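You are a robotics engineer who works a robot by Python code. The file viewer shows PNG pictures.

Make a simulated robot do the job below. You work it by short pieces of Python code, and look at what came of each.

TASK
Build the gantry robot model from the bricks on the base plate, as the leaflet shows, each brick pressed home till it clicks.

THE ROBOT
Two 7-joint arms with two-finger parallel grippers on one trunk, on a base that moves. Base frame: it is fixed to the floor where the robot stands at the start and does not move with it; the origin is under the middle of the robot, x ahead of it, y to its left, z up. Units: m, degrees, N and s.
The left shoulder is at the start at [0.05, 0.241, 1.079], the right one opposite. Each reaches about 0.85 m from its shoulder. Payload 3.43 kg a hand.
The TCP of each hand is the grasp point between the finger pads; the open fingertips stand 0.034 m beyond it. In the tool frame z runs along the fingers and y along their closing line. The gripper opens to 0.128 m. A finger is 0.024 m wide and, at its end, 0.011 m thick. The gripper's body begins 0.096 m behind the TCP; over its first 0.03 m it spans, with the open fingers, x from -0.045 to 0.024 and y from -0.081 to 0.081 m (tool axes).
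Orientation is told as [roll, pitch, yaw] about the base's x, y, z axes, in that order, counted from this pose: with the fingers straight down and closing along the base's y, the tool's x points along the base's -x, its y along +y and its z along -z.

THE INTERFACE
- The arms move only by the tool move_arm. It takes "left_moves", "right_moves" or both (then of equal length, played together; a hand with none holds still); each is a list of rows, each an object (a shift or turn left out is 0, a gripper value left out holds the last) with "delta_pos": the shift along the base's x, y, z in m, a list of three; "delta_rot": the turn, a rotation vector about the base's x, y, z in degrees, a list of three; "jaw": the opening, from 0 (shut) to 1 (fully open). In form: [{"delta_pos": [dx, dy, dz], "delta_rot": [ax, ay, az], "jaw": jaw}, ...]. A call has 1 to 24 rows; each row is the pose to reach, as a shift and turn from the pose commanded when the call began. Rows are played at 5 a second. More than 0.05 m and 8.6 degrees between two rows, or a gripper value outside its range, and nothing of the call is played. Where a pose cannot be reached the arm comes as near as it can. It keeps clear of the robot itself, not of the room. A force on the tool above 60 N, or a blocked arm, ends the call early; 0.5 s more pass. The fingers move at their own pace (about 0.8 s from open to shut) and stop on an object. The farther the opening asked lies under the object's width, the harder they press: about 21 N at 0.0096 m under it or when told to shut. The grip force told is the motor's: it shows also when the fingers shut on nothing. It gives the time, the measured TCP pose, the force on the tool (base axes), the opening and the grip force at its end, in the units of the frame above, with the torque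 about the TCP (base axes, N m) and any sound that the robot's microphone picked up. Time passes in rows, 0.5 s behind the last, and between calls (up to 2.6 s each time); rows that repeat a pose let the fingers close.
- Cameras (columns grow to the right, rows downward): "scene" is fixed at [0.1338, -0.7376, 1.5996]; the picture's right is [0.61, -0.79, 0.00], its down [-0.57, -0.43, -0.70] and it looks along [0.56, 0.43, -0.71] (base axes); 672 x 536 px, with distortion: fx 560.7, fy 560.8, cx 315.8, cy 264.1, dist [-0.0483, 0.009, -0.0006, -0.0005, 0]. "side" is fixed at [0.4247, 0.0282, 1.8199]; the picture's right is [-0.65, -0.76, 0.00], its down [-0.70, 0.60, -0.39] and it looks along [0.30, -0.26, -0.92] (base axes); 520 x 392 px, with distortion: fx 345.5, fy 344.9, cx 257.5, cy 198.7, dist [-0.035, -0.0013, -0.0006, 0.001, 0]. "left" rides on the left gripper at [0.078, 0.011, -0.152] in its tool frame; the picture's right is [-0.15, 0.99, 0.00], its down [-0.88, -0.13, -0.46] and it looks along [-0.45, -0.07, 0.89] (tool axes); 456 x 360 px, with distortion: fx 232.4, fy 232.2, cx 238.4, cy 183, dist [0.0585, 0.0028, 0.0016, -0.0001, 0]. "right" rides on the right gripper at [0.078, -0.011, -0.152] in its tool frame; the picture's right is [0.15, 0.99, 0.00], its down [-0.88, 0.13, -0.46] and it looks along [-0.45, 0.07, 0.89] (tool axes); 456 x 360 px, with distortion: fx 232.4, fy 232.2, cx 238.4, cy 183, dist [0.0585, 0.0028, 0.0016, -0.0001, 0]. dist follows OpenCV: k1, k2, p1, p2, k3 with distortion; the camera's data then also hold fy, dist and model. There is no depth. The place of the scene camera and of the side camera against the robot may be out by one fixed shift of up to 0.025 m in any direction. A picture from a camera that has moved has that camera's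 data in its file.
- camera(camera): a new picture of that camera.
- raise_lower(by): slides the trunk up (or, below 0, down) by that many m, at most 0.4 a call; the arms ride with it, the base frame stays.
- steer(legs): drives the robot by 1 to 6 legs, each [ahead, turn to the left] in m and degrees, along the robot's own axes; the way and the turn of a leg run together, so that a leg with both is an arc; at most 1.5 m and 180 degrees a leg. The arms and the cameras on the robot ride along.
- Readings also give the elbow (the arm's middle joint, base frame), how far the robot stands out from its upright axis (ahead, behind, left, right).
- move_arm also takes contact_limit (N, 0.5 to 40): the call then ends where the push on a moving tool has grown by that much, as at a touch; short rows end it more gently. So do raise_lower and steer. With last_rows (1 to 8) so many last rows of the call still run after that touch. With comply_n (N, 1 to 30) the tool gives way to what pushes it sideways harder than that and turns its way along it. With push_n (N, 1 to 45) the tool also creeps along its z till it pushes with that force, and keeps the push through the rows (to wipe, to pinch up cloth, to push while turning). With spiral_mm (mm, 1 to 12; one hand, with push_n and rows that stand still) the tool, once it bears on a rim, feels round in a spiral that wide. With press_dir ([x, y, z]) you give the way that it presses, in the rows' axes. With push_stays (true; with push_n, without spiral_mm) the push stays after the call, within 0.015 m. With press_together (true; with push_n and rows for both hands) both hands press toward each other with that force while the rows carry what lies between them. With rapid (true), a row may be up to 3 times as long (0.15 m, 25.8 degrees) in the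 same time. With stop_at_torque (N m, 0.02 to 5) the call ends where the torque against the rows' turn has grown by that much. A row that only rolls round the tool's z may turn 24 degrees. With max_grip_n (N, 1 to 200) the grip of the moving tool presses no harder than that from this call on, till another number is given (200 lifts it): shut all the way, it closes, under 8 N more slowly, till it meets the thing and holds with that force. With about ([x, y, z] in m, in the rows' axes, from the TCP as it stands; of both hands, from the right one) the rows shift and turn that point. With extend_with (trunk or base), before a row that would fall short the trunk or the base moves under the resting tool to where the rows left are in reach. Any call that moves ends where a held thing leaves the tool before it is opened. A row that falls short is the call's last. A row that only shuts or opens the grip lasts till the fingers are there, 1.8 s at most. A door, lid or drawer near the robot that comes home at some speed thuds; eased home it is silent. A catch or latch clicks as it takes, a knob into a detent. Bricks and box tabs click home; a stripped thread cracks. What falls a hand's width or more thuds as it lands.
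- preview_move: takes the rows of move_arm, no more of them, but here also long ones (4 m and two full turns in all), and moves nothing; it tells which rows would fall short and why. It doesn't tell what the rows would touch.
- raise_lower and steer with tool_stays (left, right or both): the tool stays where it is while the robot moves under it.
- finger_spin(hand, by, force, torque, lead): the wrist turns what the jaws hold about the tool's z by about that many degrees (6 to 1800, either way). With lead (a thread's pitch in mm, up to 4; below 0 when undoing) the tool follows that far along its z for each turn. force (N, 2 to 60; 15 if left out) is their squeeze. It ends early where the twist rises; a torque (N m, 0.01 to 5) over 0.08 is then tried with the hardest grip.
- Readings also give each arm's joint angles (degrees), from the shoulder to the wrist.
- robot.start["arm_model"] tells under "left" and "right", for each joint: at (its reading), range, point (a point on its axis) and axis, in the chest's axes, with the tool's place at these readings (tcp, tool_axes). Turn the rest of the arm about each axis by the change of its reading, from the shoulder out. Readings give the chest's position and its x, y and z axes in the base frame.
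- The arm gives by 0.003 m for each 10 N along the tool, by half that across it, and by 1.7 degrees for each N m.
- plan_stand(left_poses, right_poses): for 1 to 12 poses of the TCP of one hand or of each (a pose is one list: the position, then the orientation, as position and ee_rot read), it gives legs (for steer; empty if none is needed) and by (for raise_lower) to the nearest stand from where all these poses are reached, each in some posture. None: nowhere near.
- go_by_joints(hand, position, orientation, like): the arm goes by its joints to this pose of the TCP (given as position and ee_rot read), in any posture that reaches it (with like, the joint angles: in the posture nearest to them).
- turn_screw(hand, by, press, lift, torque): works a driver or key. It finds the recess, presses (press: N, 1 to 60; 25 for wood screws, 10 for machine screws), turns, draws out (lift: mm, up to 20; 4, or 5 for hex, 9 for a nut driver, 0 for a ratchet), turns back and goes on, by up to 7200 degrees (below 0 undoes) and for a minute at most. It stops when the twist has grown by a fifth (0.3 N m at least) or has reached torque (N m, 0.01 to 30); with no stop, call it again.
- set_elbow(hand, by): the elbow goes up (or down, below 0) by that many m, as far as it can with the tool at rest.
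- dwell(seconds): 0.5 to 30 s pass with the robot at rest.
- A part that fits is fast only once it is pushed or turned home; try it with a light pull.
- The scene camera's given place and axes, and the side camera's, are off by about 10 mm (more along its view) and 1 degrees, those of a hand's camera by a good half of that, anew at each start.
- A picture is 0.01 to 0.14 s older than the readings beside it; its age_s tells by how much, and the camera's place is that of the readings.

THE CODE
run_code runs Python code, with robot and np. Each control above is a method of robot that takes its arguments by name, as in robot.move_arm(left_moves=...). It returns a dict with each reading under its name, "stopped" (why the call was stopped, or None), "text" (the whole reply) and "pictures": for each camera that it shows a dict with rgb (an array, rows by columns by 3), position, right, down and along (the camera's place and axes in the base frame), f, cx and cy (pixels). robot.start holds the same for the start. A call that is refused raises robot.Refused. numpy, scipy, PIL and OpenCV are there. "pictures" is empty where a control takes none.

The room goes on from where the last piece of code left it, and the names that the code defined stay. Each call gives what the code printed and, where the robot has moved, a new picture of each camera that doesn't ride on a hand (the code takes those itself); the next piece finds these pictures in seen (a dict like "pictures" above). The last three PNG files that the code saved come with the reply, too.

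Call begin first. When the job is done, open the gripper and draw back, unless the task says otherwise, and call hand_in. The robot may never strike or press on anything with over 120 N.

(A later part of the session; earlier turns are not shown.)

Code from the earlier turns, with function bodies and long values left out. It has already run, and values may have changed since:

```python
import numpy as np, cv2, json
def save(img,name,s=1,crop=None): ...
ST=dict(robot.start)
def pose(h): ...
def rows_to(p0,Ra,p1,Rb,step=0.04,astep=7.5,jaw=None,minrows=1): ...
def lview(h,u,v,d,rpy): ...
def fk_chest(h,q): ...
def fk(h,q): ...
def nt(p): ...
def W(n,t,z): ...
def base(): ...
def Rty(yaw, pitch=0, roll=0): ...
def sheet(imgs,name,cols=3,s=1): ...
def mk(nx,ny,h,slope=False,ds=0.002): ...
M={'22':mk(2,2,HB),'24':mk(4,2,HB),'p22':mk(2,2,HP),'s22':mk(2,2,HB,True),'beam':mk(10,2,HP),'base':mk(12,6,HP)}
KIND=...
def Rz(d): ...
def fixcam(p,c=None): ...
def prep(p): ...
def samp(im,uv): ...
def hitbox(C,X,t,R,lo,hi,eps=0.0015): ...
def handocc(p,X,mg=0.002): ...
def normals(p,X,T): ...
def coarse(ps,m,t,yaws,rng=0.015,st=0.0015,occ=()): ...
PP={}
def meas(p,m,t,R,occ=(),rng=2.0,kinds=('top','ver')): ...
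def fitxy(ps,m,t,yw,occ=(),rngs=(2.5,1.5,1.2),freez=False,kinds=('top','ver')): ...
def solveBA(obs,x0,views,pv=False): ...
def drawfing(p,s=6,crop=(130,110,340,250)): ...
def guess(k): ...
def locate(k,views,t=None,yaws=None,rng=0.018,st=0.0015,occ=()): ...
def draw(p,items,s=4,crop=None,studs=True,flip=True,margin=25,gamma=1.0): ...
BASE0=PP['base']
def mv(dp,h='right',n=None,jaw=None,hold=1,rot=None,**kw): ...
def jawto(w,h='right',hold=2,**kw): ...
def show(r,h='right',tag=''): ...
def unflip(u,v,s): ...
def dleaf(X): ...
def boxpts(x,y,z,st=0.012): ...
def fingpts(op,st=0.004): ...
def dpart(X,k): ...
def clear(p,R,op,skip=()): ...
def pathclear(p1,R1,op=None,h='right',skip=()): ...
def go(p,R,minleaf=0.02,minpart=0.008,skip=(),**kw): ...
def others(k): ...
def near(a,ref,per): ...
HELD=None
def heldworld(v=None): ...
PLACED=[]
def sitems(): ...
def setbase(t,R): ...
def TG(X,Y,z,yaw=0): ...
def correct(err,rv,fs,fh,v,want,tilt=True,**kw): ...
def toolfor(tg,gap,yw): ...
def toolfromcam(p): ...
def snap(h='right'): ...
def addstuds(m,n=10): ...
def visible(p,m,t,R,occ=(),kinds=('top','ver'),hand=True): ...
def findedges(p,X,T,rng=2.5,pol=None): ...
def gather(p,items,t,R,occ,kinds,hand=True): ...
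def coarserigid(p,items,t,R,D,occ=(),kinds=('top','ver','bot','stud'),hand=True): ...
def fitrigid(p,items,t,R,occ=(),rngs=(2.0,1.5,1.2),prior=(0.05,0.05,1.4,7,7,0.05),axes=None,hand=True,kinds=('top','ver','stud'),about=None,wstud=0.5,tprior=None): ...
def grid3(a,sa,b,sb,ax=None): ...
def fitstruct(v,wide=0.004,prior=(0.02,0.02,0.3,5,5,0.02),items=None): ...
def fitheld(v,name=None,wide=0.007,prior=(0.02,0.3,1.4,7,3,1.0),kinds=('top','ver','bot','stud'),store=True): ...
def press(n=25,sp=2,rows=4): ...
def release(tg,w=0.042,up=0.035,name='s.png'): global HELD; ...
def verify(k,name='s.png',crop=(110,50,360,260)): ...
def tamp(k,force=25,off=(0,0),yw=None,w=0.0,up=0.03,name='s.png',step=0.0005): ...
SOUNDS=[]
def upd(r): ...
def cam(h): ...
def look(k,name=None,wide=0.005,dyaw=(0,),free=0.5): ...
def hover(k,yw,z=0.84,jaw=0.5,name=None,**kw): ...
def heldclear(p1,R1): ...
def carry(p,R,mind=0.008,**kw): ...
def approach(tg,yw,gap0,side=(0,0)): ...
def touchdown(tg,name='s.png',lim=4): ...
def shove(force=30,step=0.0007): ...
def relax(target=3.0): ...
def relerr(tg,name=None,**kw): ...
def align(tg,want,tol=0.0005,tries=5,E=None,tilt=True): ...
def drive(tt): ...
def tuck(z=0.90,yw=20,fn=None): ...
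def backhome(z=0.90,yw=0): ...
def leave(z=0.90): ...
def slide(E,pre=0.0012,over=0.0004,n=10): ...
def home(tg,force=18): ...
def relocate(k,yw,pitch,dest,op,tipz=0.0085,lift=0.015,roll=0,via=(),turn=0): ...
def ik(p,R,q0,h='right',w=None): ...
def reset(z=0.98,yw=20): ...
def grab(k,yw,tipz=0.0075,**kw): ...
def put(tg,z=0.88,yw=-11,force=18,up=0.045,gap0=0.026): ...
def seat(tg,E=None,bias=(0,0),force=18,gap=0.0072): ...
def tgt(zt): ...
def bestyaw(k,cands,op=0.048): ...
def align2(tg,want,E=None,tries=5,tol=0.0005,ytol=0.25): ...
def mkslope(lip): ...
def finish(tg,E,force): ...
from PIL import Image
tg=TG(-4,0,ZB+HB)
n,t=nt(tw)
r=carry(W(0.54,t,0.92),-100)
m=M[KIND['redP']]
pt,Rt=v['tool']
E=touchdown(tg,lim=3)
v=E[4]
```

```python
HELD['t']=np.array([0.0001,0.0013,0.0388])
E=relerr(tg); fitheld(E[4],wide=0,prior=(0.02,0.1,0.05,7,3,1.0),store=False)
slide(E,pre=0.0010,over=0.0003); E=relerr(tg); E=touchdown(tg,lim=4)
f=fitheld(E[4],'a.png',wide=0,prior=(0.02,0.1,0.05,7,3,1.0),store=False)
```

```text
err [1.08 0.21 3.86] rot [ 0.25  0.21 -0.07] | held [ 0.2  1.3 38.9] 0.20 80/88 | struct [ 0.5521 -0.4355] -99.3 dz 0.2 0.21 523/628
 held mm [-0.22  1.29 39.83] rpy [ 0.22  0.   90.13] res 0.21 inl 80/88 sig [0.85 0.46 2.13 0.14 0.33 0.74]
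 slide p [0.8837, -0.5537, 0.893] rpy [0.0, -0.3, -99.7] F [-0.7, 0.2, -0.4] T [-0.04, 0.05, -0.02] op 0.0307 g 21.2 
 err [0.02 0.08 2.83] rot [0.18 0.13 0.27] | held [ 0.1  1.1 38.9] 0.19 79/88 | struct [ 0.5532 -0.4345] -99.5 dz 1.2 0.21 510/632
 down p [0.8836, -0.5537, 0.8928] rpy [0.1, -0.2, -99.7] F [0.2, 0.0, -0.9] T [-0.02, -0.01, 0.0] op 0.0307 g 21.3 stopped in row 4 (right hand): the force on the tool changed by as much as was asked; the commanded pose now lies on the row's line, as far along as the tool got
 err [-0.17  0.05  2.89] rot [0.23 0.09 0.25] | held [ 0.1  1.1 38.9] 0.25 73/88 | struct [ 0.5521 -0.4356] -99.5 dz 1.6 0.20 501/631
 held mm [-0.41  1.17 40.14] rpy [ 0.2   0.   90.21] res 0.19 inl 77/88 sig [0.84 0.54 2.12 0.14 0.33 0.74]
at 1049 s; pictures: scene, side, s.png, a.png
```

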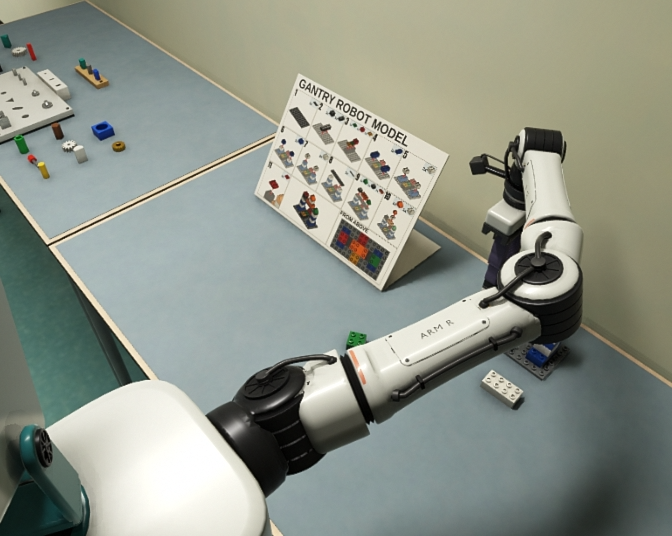

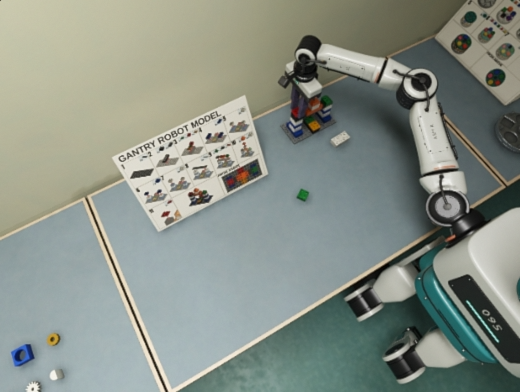

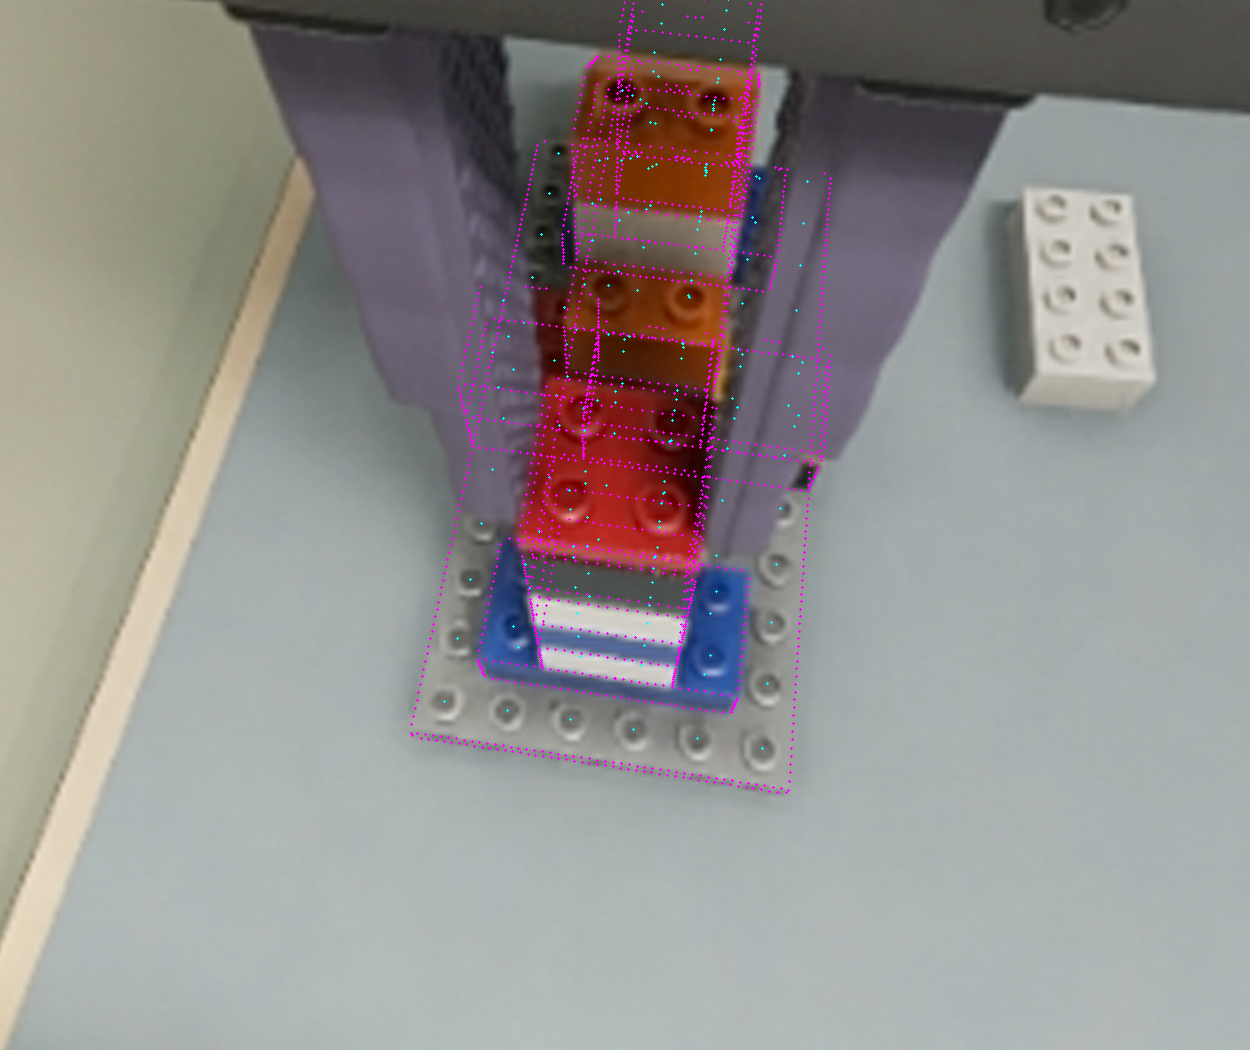

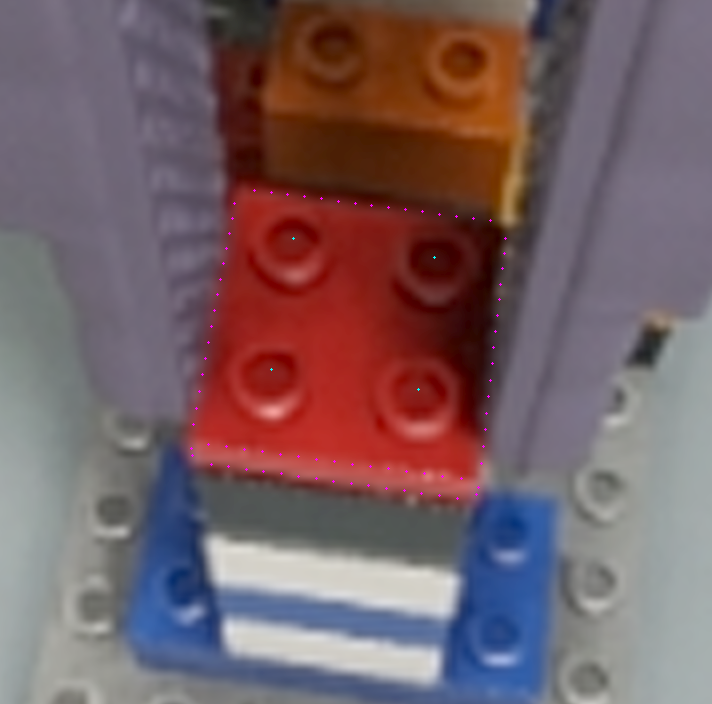

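```python
s=home(tg,18); print(s)
v=fixcam(snap()); f=fitheld(v,'a.png',wide=0,prior=(0.02,0.1,0.05,7,3,1.0),store=False)
```

```text
###  1053.7 heard: click
 shove p [0.8832, -0.5561, 0.8883] rpy [0.2, 0.2, -99.8] F [0.7, 0.1, 4.0] T [-0.01, 0.01, 0.01] op 0.0307 g 20.8 heard: click | stopped in row 19 (right hand): the force on the tool changed by as much as was asked; the commanded pose now lies on the row's line, as far along as the tool got
  relax [0.2, 0.8, 1.6] 0.8884
 err [ 0.11  0.13 -0.48] rot [0.09 0.25 0.27] | held [ 1.2  1.2 38.8] 0.23 80/88 | struct [ 0.5526 -0.4347] -99.6 dz 1.1 0.19 515/626
['heard: click']
 held mm [ 1.05  1.19 39.2 ] rpy [ 0.21  0.   90.09] res 0.20 inl 81/88 sig [0.79 0.48 2.02 0.14 0.33 0.73]
at 1054 s; pictures: scene, side, s.png, a.png
```

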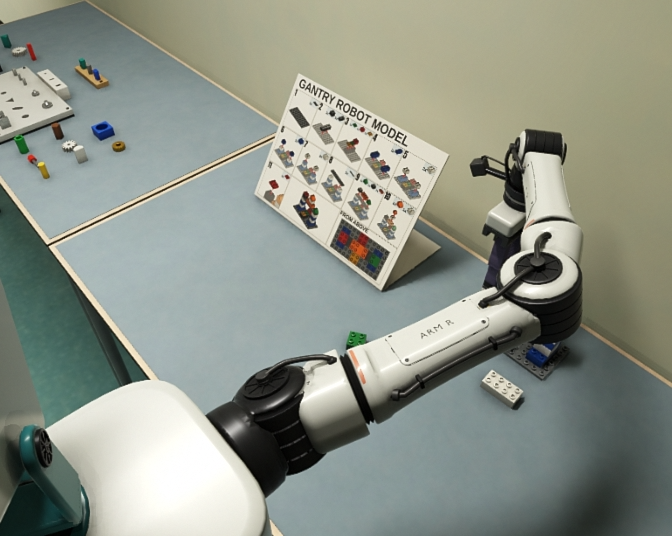

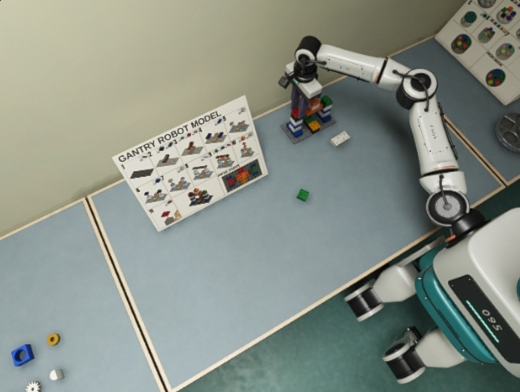

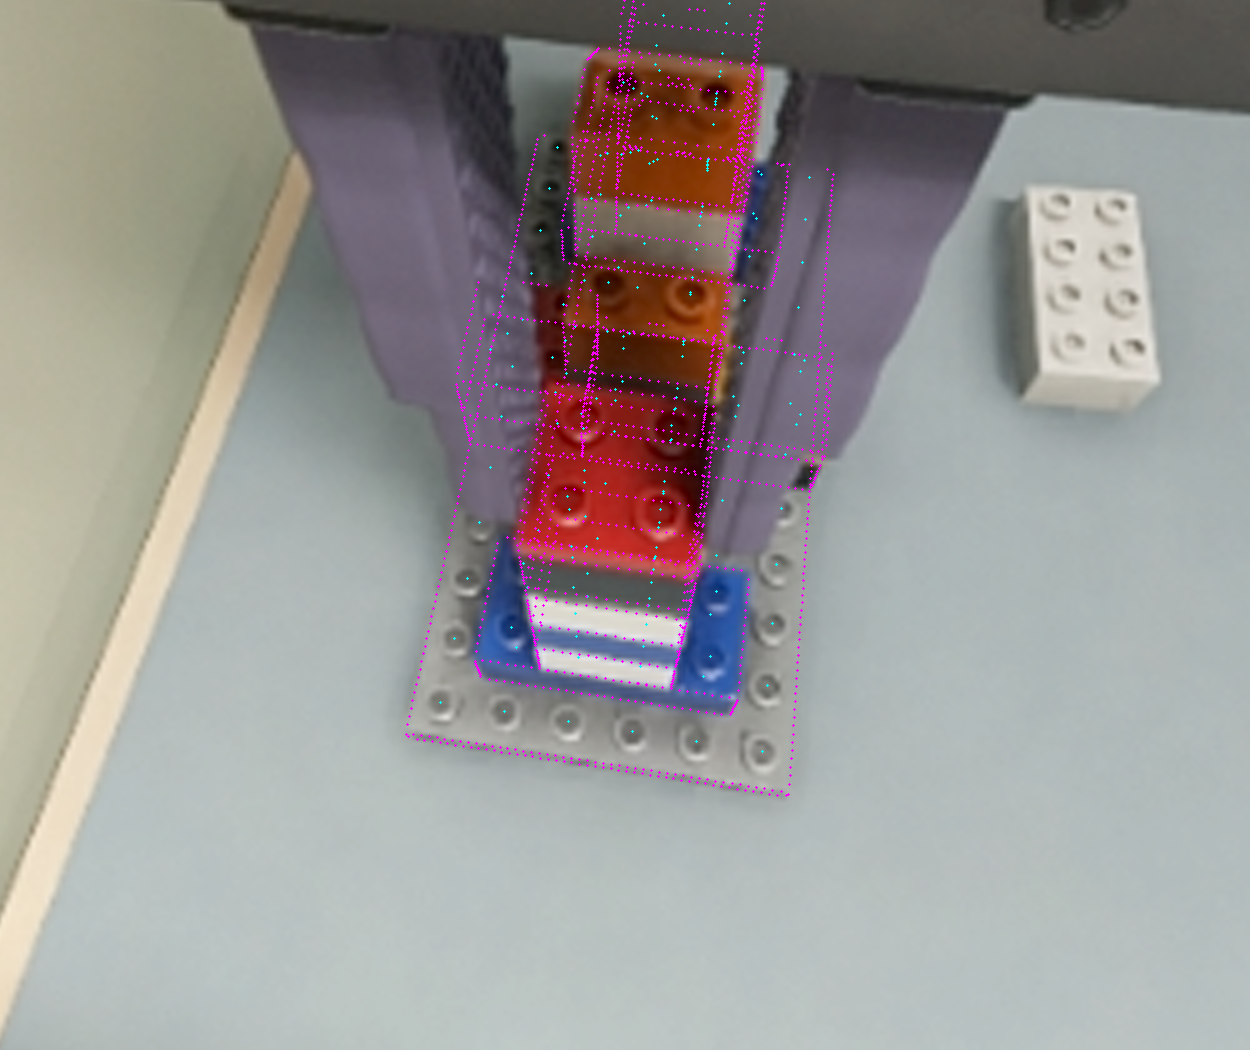

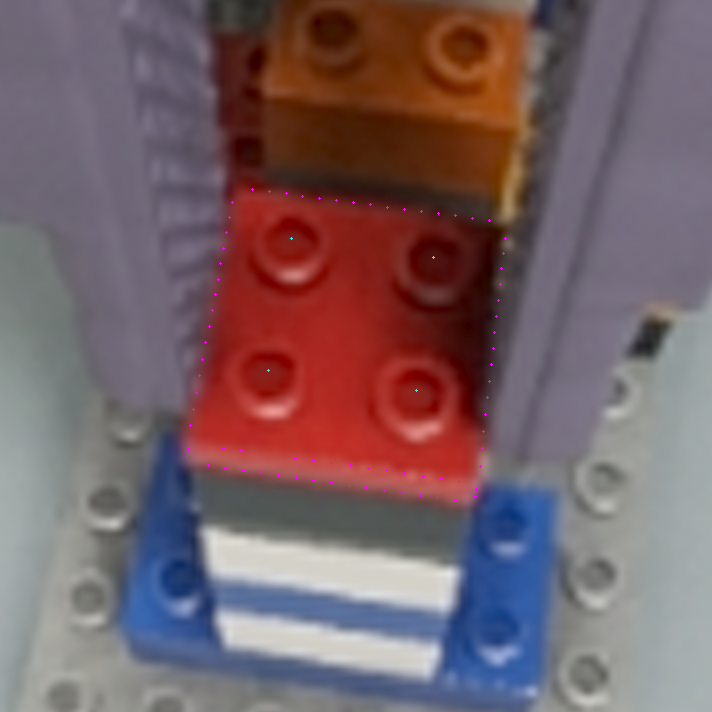

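```python
release(tg,w=0.042,up=0.06)
go(W(0.42,-0.40,0.95),-80,jaw=0.5); r=go(W(0.36,-0.42,0.93),-11); show(r); print(ST['right_joint angles'])
for s in SOUNDS: print(s)
print(len(PLACED))
```

```text
open p [0.8831, -0.5549, 0.8883] rpy [-0.1, -0.2, -99.4] F [-0.2, -0.3, 0.1] T [0.02, -0.03, -0.04] op 0.0416 g 0.1 
 up p [0.8829, -0.5565, 0.9489] rpy [-0.1, -0.2, -99.4] F [0.5, -0.7, -0.3] T [-0.01, 0.01, 0.0] op 0.0416 g 0.0 
 struct [ 0.5527 -0.4342] yaw -99.66 dz 1.49 tilt -0.10 0.21 res 0.22 inl 818/1031 sig [0.19 0.31 0.55 0.12 0.09 0.1 ]
 seat redP dx dy dz [-0.23  0.08  0.03] rot [ 0.   -0.    0.66] res 0.16 inl 94/104
 p [0.6864, -0.5645, 0.9306] rpy [0.0, 0.0, -10.6] F [-0.1, -0.2, -0.4] T [-0.02, 0.0, 0.03] op 0.0638 g 0.0 
[76.3, 146.9, -69.7, 114.9, -74.2, 96.4, -119.4]
(183.9, 'heard: click')
(225.8, 'heard: click')
(270.1, 'heard: click')
(320.4, 'heard: click')
(358.3, 'heard: click')
(445.6, 'heard: click')
(476.4, 'heard: click')
(513.0, 'heard: click')
(576.4, 'heard: click')
(634.5, 'heard: click')
(687.2, 'heard: click')
(730.8, 'heard: click')
(771.8, 'heard: click')
(840.1, 'heard: click')
(892.4, 'heard: click')
(936.4, 'heard: click')
(981.6, 'heard: click')
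(1017.7, 'heard: click')
(1053.7, 'heard: click')
20
at 1061 s; pictures: scene, side, s.png
```

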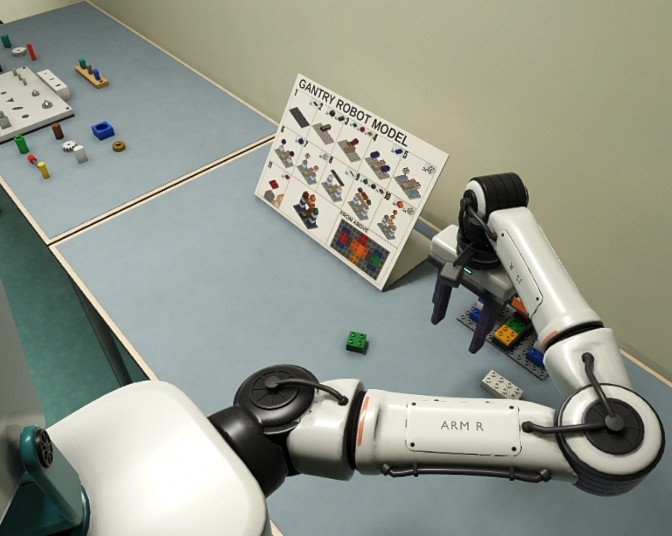

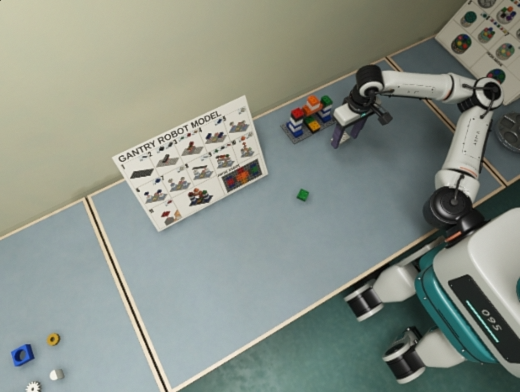

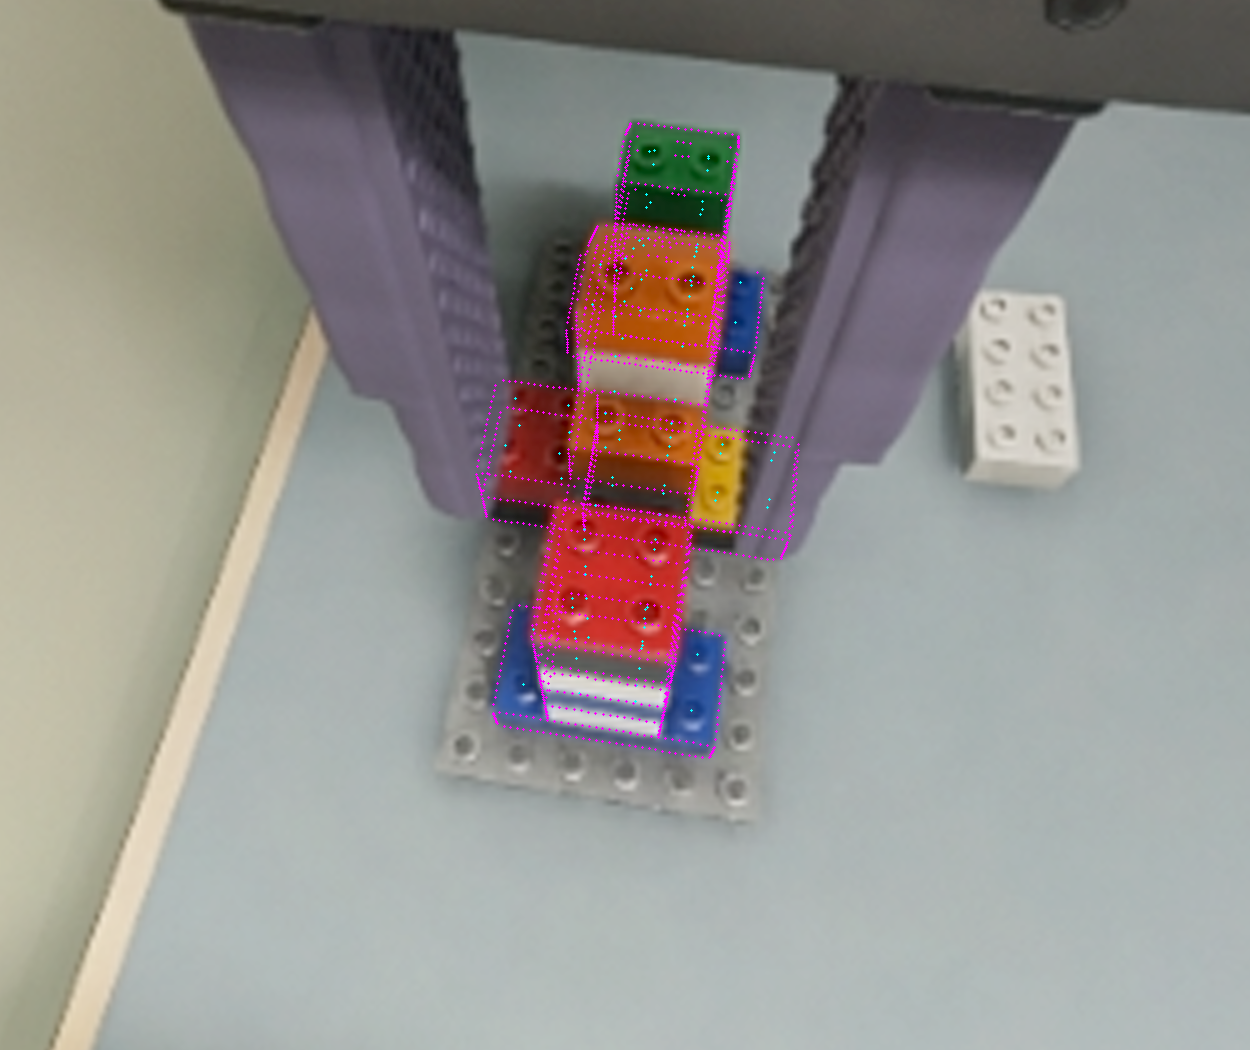

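```python
for pit in (-45,-35,35):
    R=Rty(-10,pit); print(pit,'z_tool',np.round(R[:,2],2))
for pit in (-45,-35,-25):
    R=Rty(-10,pit); p=W(0.45,-0.43,0.86)
    p0,Ra=pose('right'); rows=rows_to(p0,Ra,p,R,0.04,7.5,1.0,1)
    print(pit,clear(p,R,0.128),pathclear(p,R,0.128)); print(robot.preview_move(right_moves=rows)['text'][:400])
```

```text
-45 z_tool [ 0.7  -0.12 -0.71]
-35 z_tool [ 0.56 -0.1  -0.82]
35 z_tool [-0.56  0.1  -0.82]
-45 {'leaf': np.float64(0.1583), 'part': ('blackA', np.float64(0.0538)), 'wall': np.float64(0.1958)} (np.float64(0.15826572507794529), (np.float64(0.05383502741903378), 'blackA'))
right hand would fall short: row 4, 5, 6, 7 (row 4: joint 2, 6 at its end (1 is at the shoulder); short by 0.004 m and 2.0 degrees; another posture of the arm reaches the last pose; with extend_with the robot looks for a place from which the rows are in reach)
-35 {'leaf': np.float64(0.158), 'part': ('blackA', np.float64(0.057)), 'wall': np.float64(0.199)} (np.float64(0.15795037725187516), (np.float64(0.057028804181728496), 'blackA'))
right hand would fall short: row 4, 5 (row 4: joint 2, 6 at its end (1 is at the shoulder); short by 0.017 m and 5.0 degrees; another posture of the arm reaches the last pose; with extend_with the robot looks for a place from which the rows are in reach)
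-25 {'leaf': np.float64(0.1578), 'part': ('white24', np.float64(0.0598)), 'wall': np.float64(0.2031)} (np.float64(0.1577681221940159), (np.float64(0.06111358477483429), 'beam'))
right hand would fall short: row 4 (row 4: joint 2, 6 at its end (1 is at the shoulder); short by 0.005 m and 1.0 degrees; another posture of the arm reaches the last pose; with extend_with the robot looks for a place from which the rows are in reach)
at 1061 s; pictures: scene, side
```

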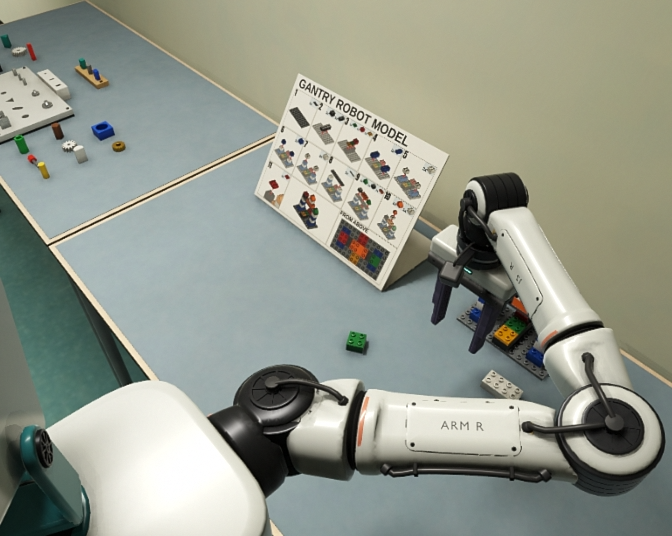

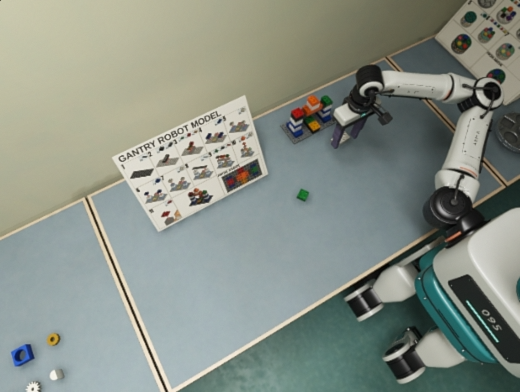

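```python
p0,Ra=pose('right')
for (n_,t_,z_,yw,pit) in [(0.46,-0.39,0.84,-25,-30),(0.46,-0.37,0.83,-35,-35),(0.45,-0.35,0.83,-45,-35),(0.47,-0.43,0.84,-10,-20),(0.46,-0.42,0.83,-15,-30),(0.45,-0.35,0.83,-45,-45)]:
    R=Rty(yw,pit); p=W(n_,t_,z_); rows=rows_to(p0,Ra,p,R,0.04,7.5,1.0,1)
    print((n_,t_,z_,yw,pit),pathclear(p,R,0.128)); print('   ',robot.preview_move(right_moves=rows)['text'][:170])
```

```text
(0.46, -0.39, 0.84, -25, -30) (np.float64(0.11549252617702219), (np.float64(0.03878015808007557), 'whiteB'))
    every row is in reach
(0.46, -0.37, 0.83, -35, -35) (np.float64(0.09444880512565211), (np.float64(0.03861281430958049), 'blueA'))
    every row is in reach
(0.45, -0.35, 0.83, -45, -35) (np.float64(0.0773722311602069), (np.float64(0.048608958435197934), 'blueA'))
    every row is in reach
(0.47, -0.43, 0.84, -10, -20) (np.float64(0.15357908939529263), (np.float64(0.043452817745210696), 'whiteB'))
    every row is in reach
(0.46, -0.42, 0.83, -15, -30) (np.float64(0.14464904714145427), (np.float64(0.0432111686090422), 'blueA'))
    every row is in reach
(0.45, -0.35, 0.83, -45, -45) (np.float64(0.07523294422386136), (np.float64(0.04575083810567117), 'whiteB'))
    every row is in reach
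at 1061 s; pictures: scene, side
```

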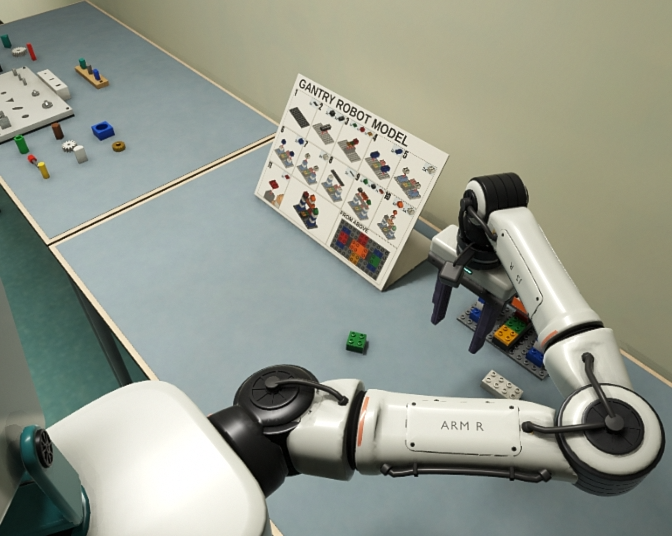

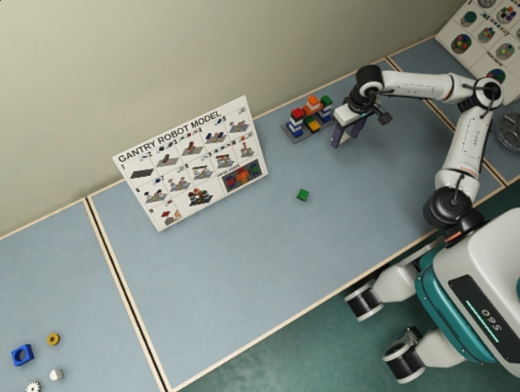

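```python
r=go(W(0.455,-0.40,0.85),Rty(-21,-30),jaw=1.0,minpart=0.03,hold=4,step=0.025); show(r)
v=fixcam(snap()); fs=fitstruct(v); its=sitems()
save(draw(v,[],s=5,crop=(100,40,380,270),gamma=0.75),'a.png')
save(draw(v,[(a,fs['R']@b+fs['t'],fs['R']@c) for a,b,c,_ in its],s=5,crop=(100,40,380,270),gamma=0.75),'b.png')
```

```text
p [0.7862, -0.5667, 0.8487] rpy [0.1, -29.9, -21.4] F [0.1, -1.0, -0.4] T [-0.02, 0.0, -0.02] op 0.1281 g 0.1 
 struct [ 0.5497 -0.4346] yaw -99.96 dz 1.19 tilt -0.17 0.05 res 0.24 inl 1261/1409 sig [0.24 0.14 0.17 0.08 0.13 0.13]
at 1064 s; pictures: scene, side, a.png, b.png
```

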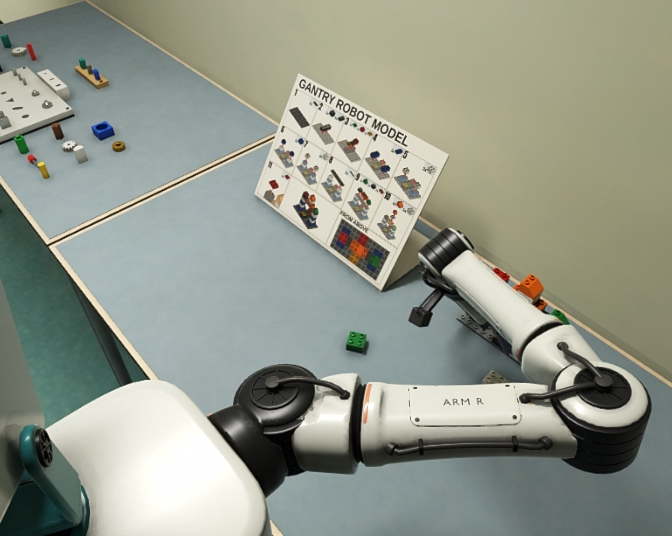

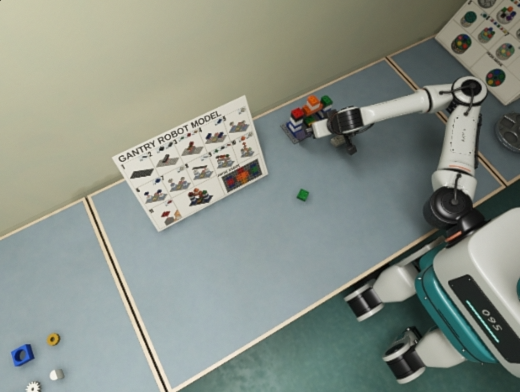

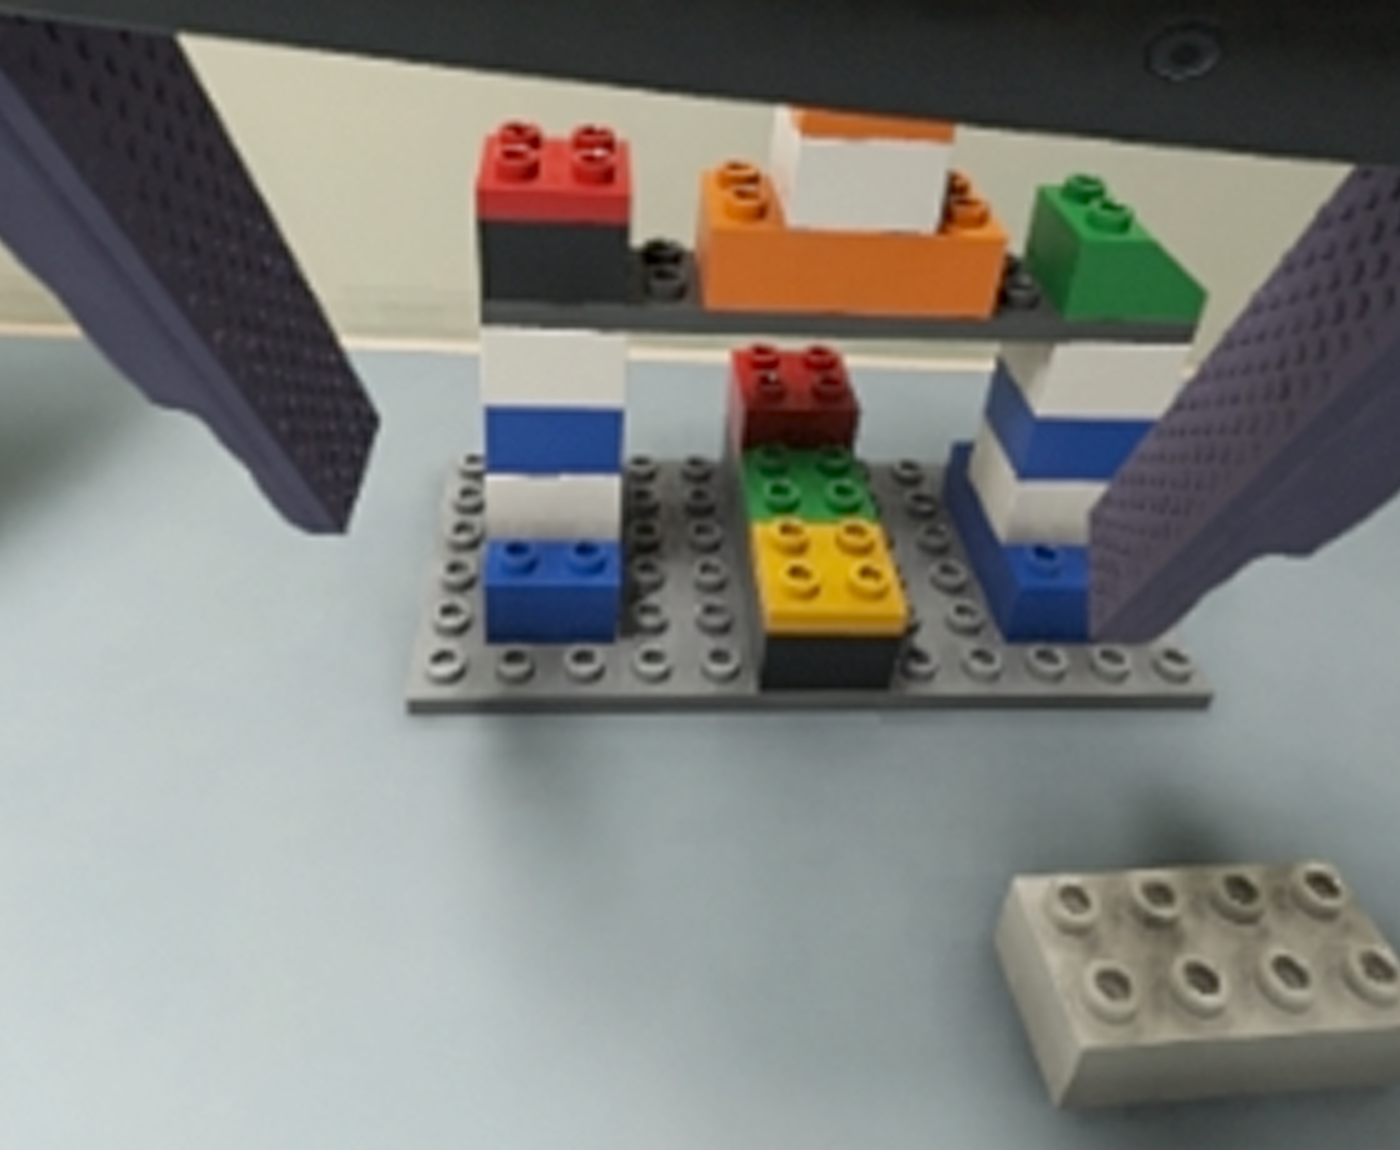

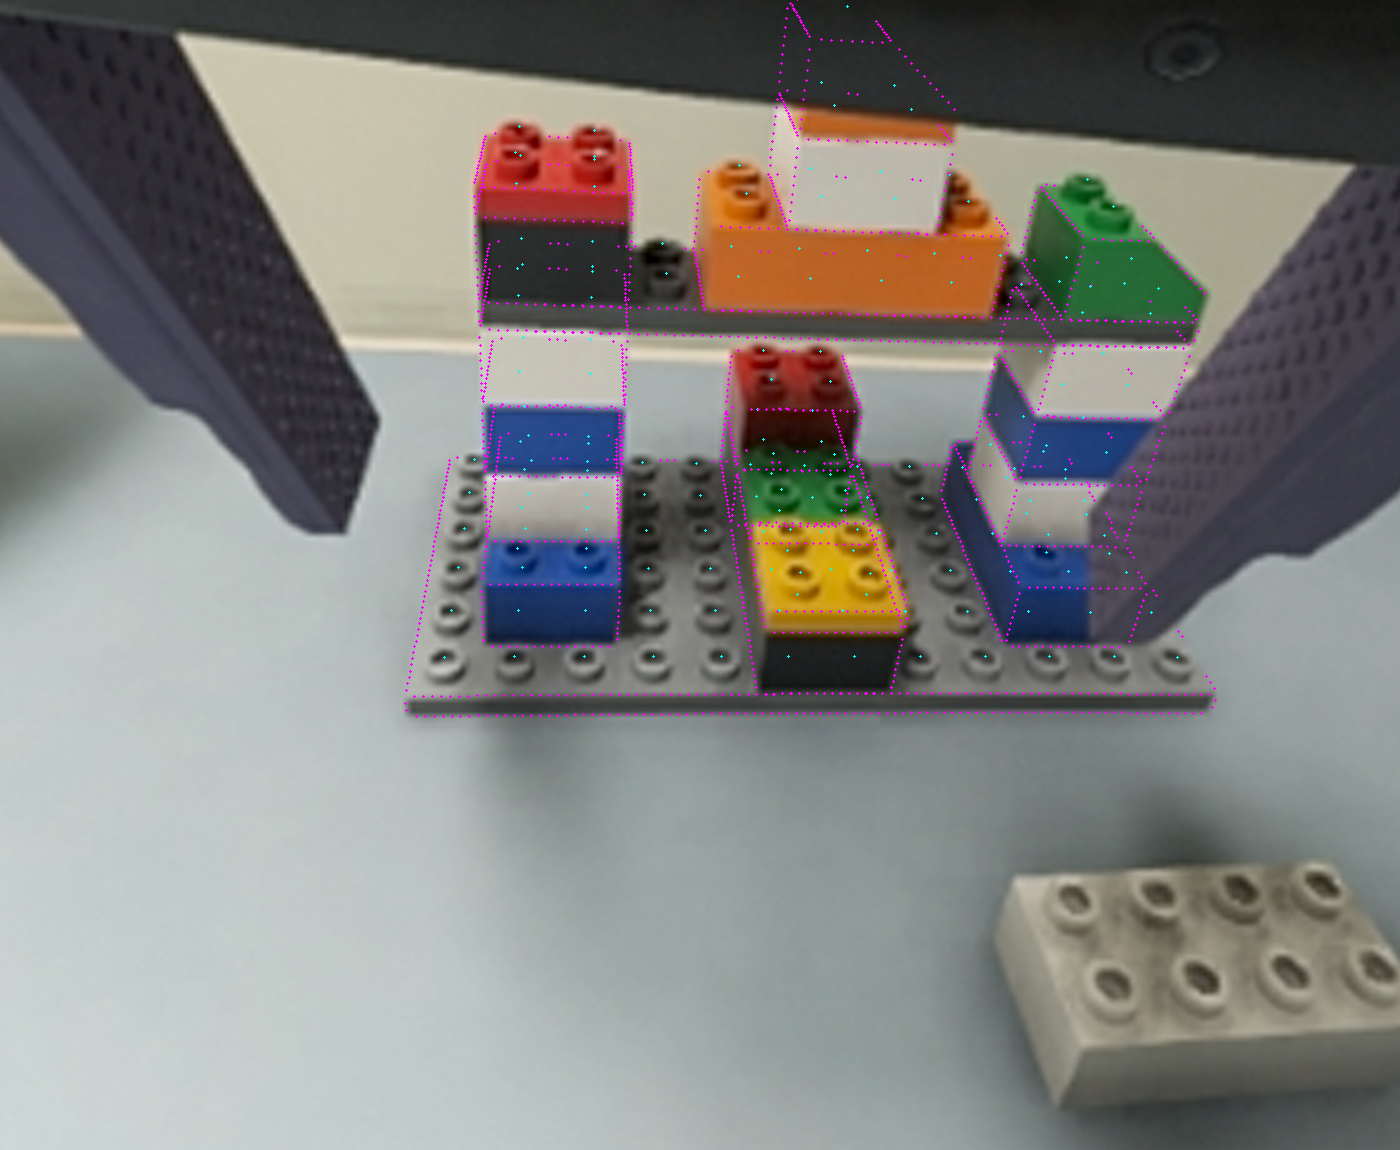

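```python
def allseat(v,fs):
    its=sitems()
    for i,(k,_,_) in enumerate(PLACED,1):
        m,tl,Rl,_=its[i]; occ=[(a,fs['R']@b+fs['t'],fs['R']@c) for j,(a,b,c,_) in enumerate(its) if j!=i]
        try:
            f=fitrigid(v,[(m,np.zeros(3),np.eye(3),None)],fs['R']@tl+fs['t'],fs['R']@Rl,occ,axes=fs['R'],prior=(3,3,0.05,7,7,7),kinds=('top','stud'))
            print('%-9s dz %5.2f res %.2f inl %d/%d'%(k,f['x'][2],f['res'],f['inl'],f['n']))
        except Exception as e: print(k,'not seen')
r=go(W(0.455,-0.41,0.86),Rty(-21,-17),jaw=1.0,minpart=0.03,hold=4,step=0.02); show(r)
v=fixcam(snap()); fs=fitstruct(v); allseat(v,fs)
save(draw(v,[],s=5,crop=(100,40,380,270),gamma=0.75),'a.png')
print('BASE0',BASE0,'now',PP['base'])
```

```text
p [0.7824, -0.5746, 0.8609] rpy [0.3, -17.1, -21.0] F [0.0, -0.2, -0.5] T [-0.01, 0.02, -0.01] op 0.1281 g 0.2 
 struct [ 0.55   -0.4345] yaw -99.63 dz 3.42 tilt -0.01 0.00 res 0.24 inl 1078/1221 sig [0.23 0.15 0.25 0.11 0.13 0.14]
blackB not seen
black24   dz  0.11 res 0.06 inl 15/15
red22     dz -0.03 res 0.17 inl 30/36
greenP    dz -0.37 res 0.22 inl 56/70
yellowP   dz -0.34 res 0.17 inl 70/74
blue24R   dz -0.30 res 0.21 inl 62/67
blue24L   dz -0.83 res 0.18 inl 37/43
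whiteE    dz  0.67 res 0.12 inl 30/30
whiteD    dz  0.54 res 0.07 inl 15/15
blueB     dz  0.04 res 0.05 inl 26/26
blueA     dz  0.10 res 0.02 inl 15/15
whiteA    dz  0.54 res 0.04 inl 15/15
whiteB    dz  0.94 res 0.05 inl 16/16
beam      dz  0.12 res 0.21 inl 95/112
blackA    dz -0.03 res 0.03 inl 16/16
greenS    dz  0.18 res 0.20 inl 3/3
orange24  dz -0.17 res 0.10 inl 23/23
whiteC not seen
orangeS not seen
redP      dz -0.63 res 0.06 inl 20/20
BASE0 (array([ 0.9033, -0.6272,  0.7412]), np.float64(80.2073931815751)) now (array([ 0.871 , -0.6171,  0.7412]), np.float64(-99.63135282757536))
at 1065 s; pictures: scene, side, a.png
```

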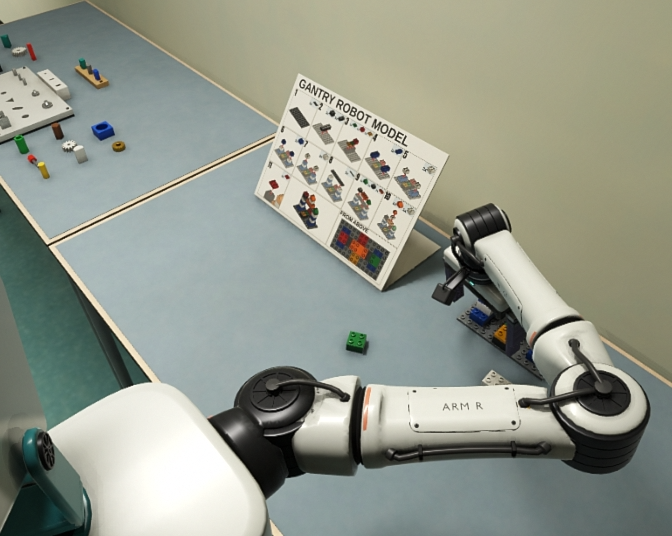

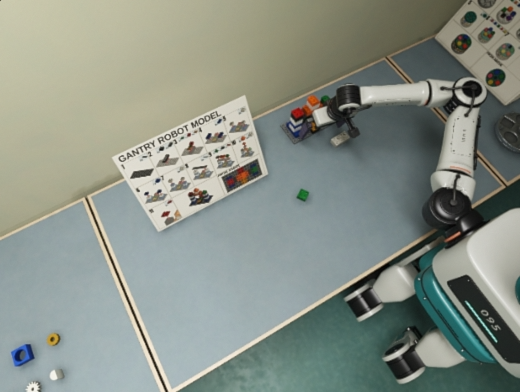

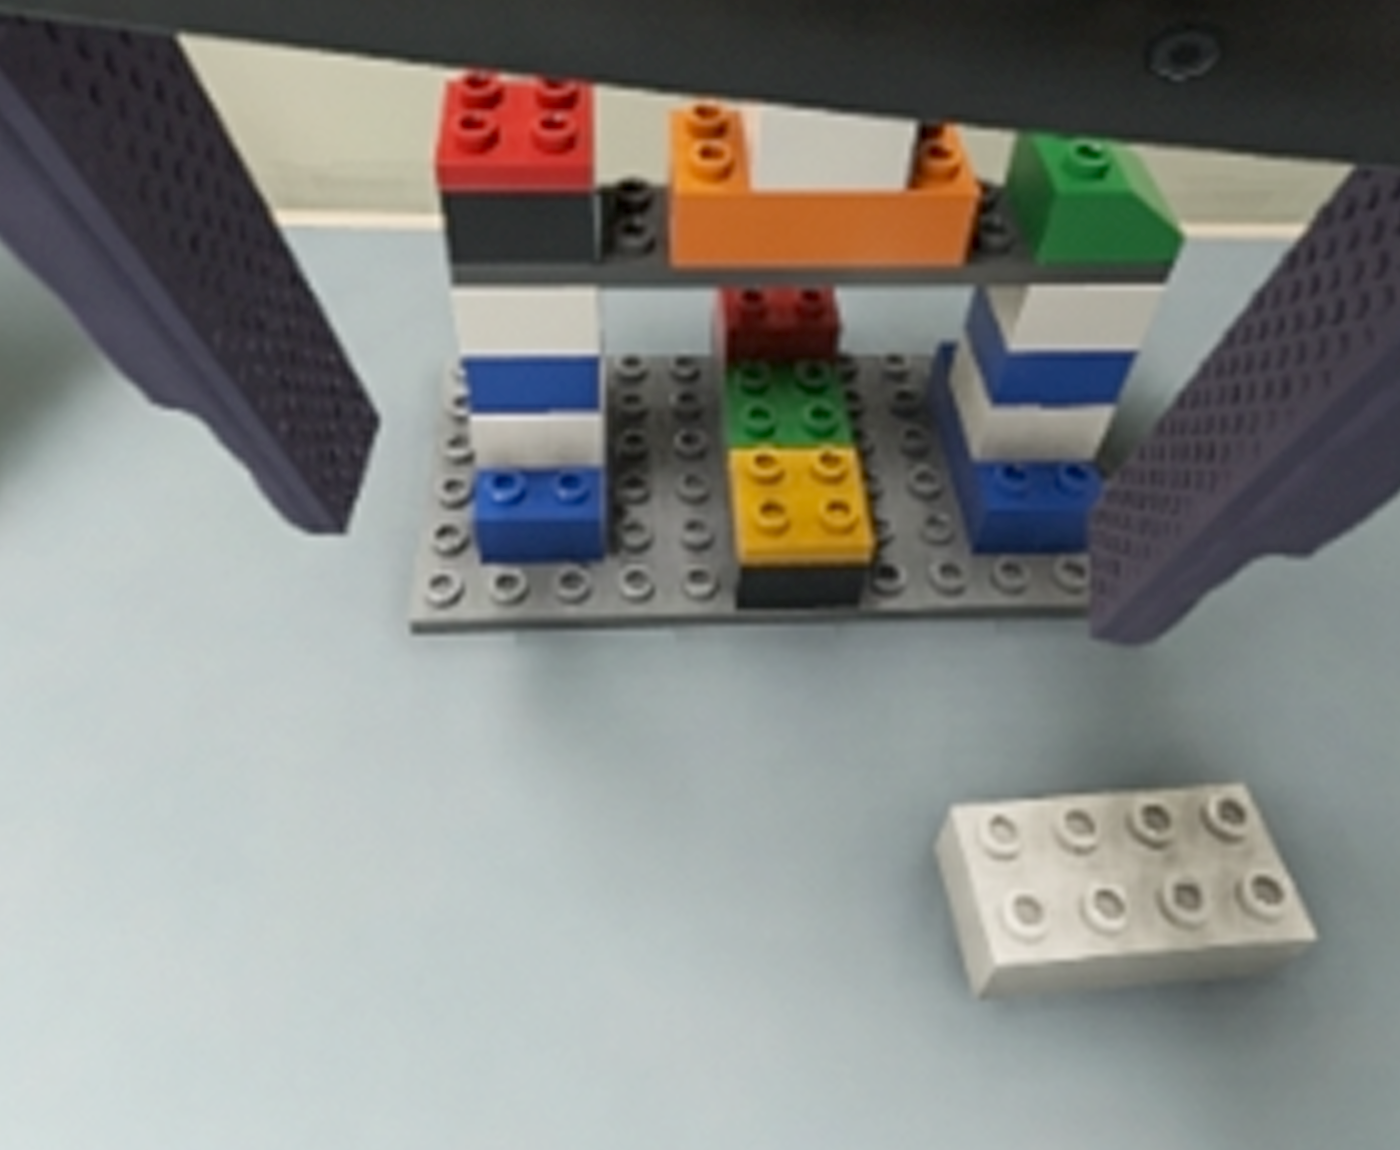

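```python
r=go(W(0.44,-0.385,0.90),Rty(-27,-24),jaw=1.0,minpart=0.03,hold=4,step=0.02); show(r)
v=fixcam(snap())
save(draw(v,[],s=5,crop=(100,40,380,270),gamma=0.75),'a.png')
r=go(W(0.33,-0.30,0.93),-25,minpart=0.03); r=go(W(0.20,-0.16,0.94),0,minpart=0.03,hold=3); show(r); print(ST['right_joint angles'])
a=robot.start['pictures']['scene']['rgb']; b=robot.camera(camera='scene')['pictures']['scene']['rgb']
Image.fromarray(np.hstack([a,b])).resize((2016,804),Image.LANCZOS).save('b.png')
print(SOUNDS[-2:], ST['left_opening'], ST['right_opening'], ST['left_position'])
```

```text
p [0.7724, -0.5456, 0.8985] rpy [-0.2, -23.8, -26.9] F [-0.5, 0.0, -0.2] T [0.01, 0.0, 0.02] op 0.1281 g 0.0 
 p [0.5833, -0.2778, 0.9399] rpy [0.0, -0.1, 0.0] F [0.2, 0.0, 0.6] T [-0.02, -0.02, 0.03] op 0.1281 g 0.0 
[68.2, 89.7, -44.7, 117.5, -78.9, 110.7, -71.1]
[(1017.7, 'heard: click'), (1053.7, 'heard: click')] 0.1279 0.1281 [-0.041, -0.0265, 0.9813]
at 1070 s; pictures: scene, side, a.png
```

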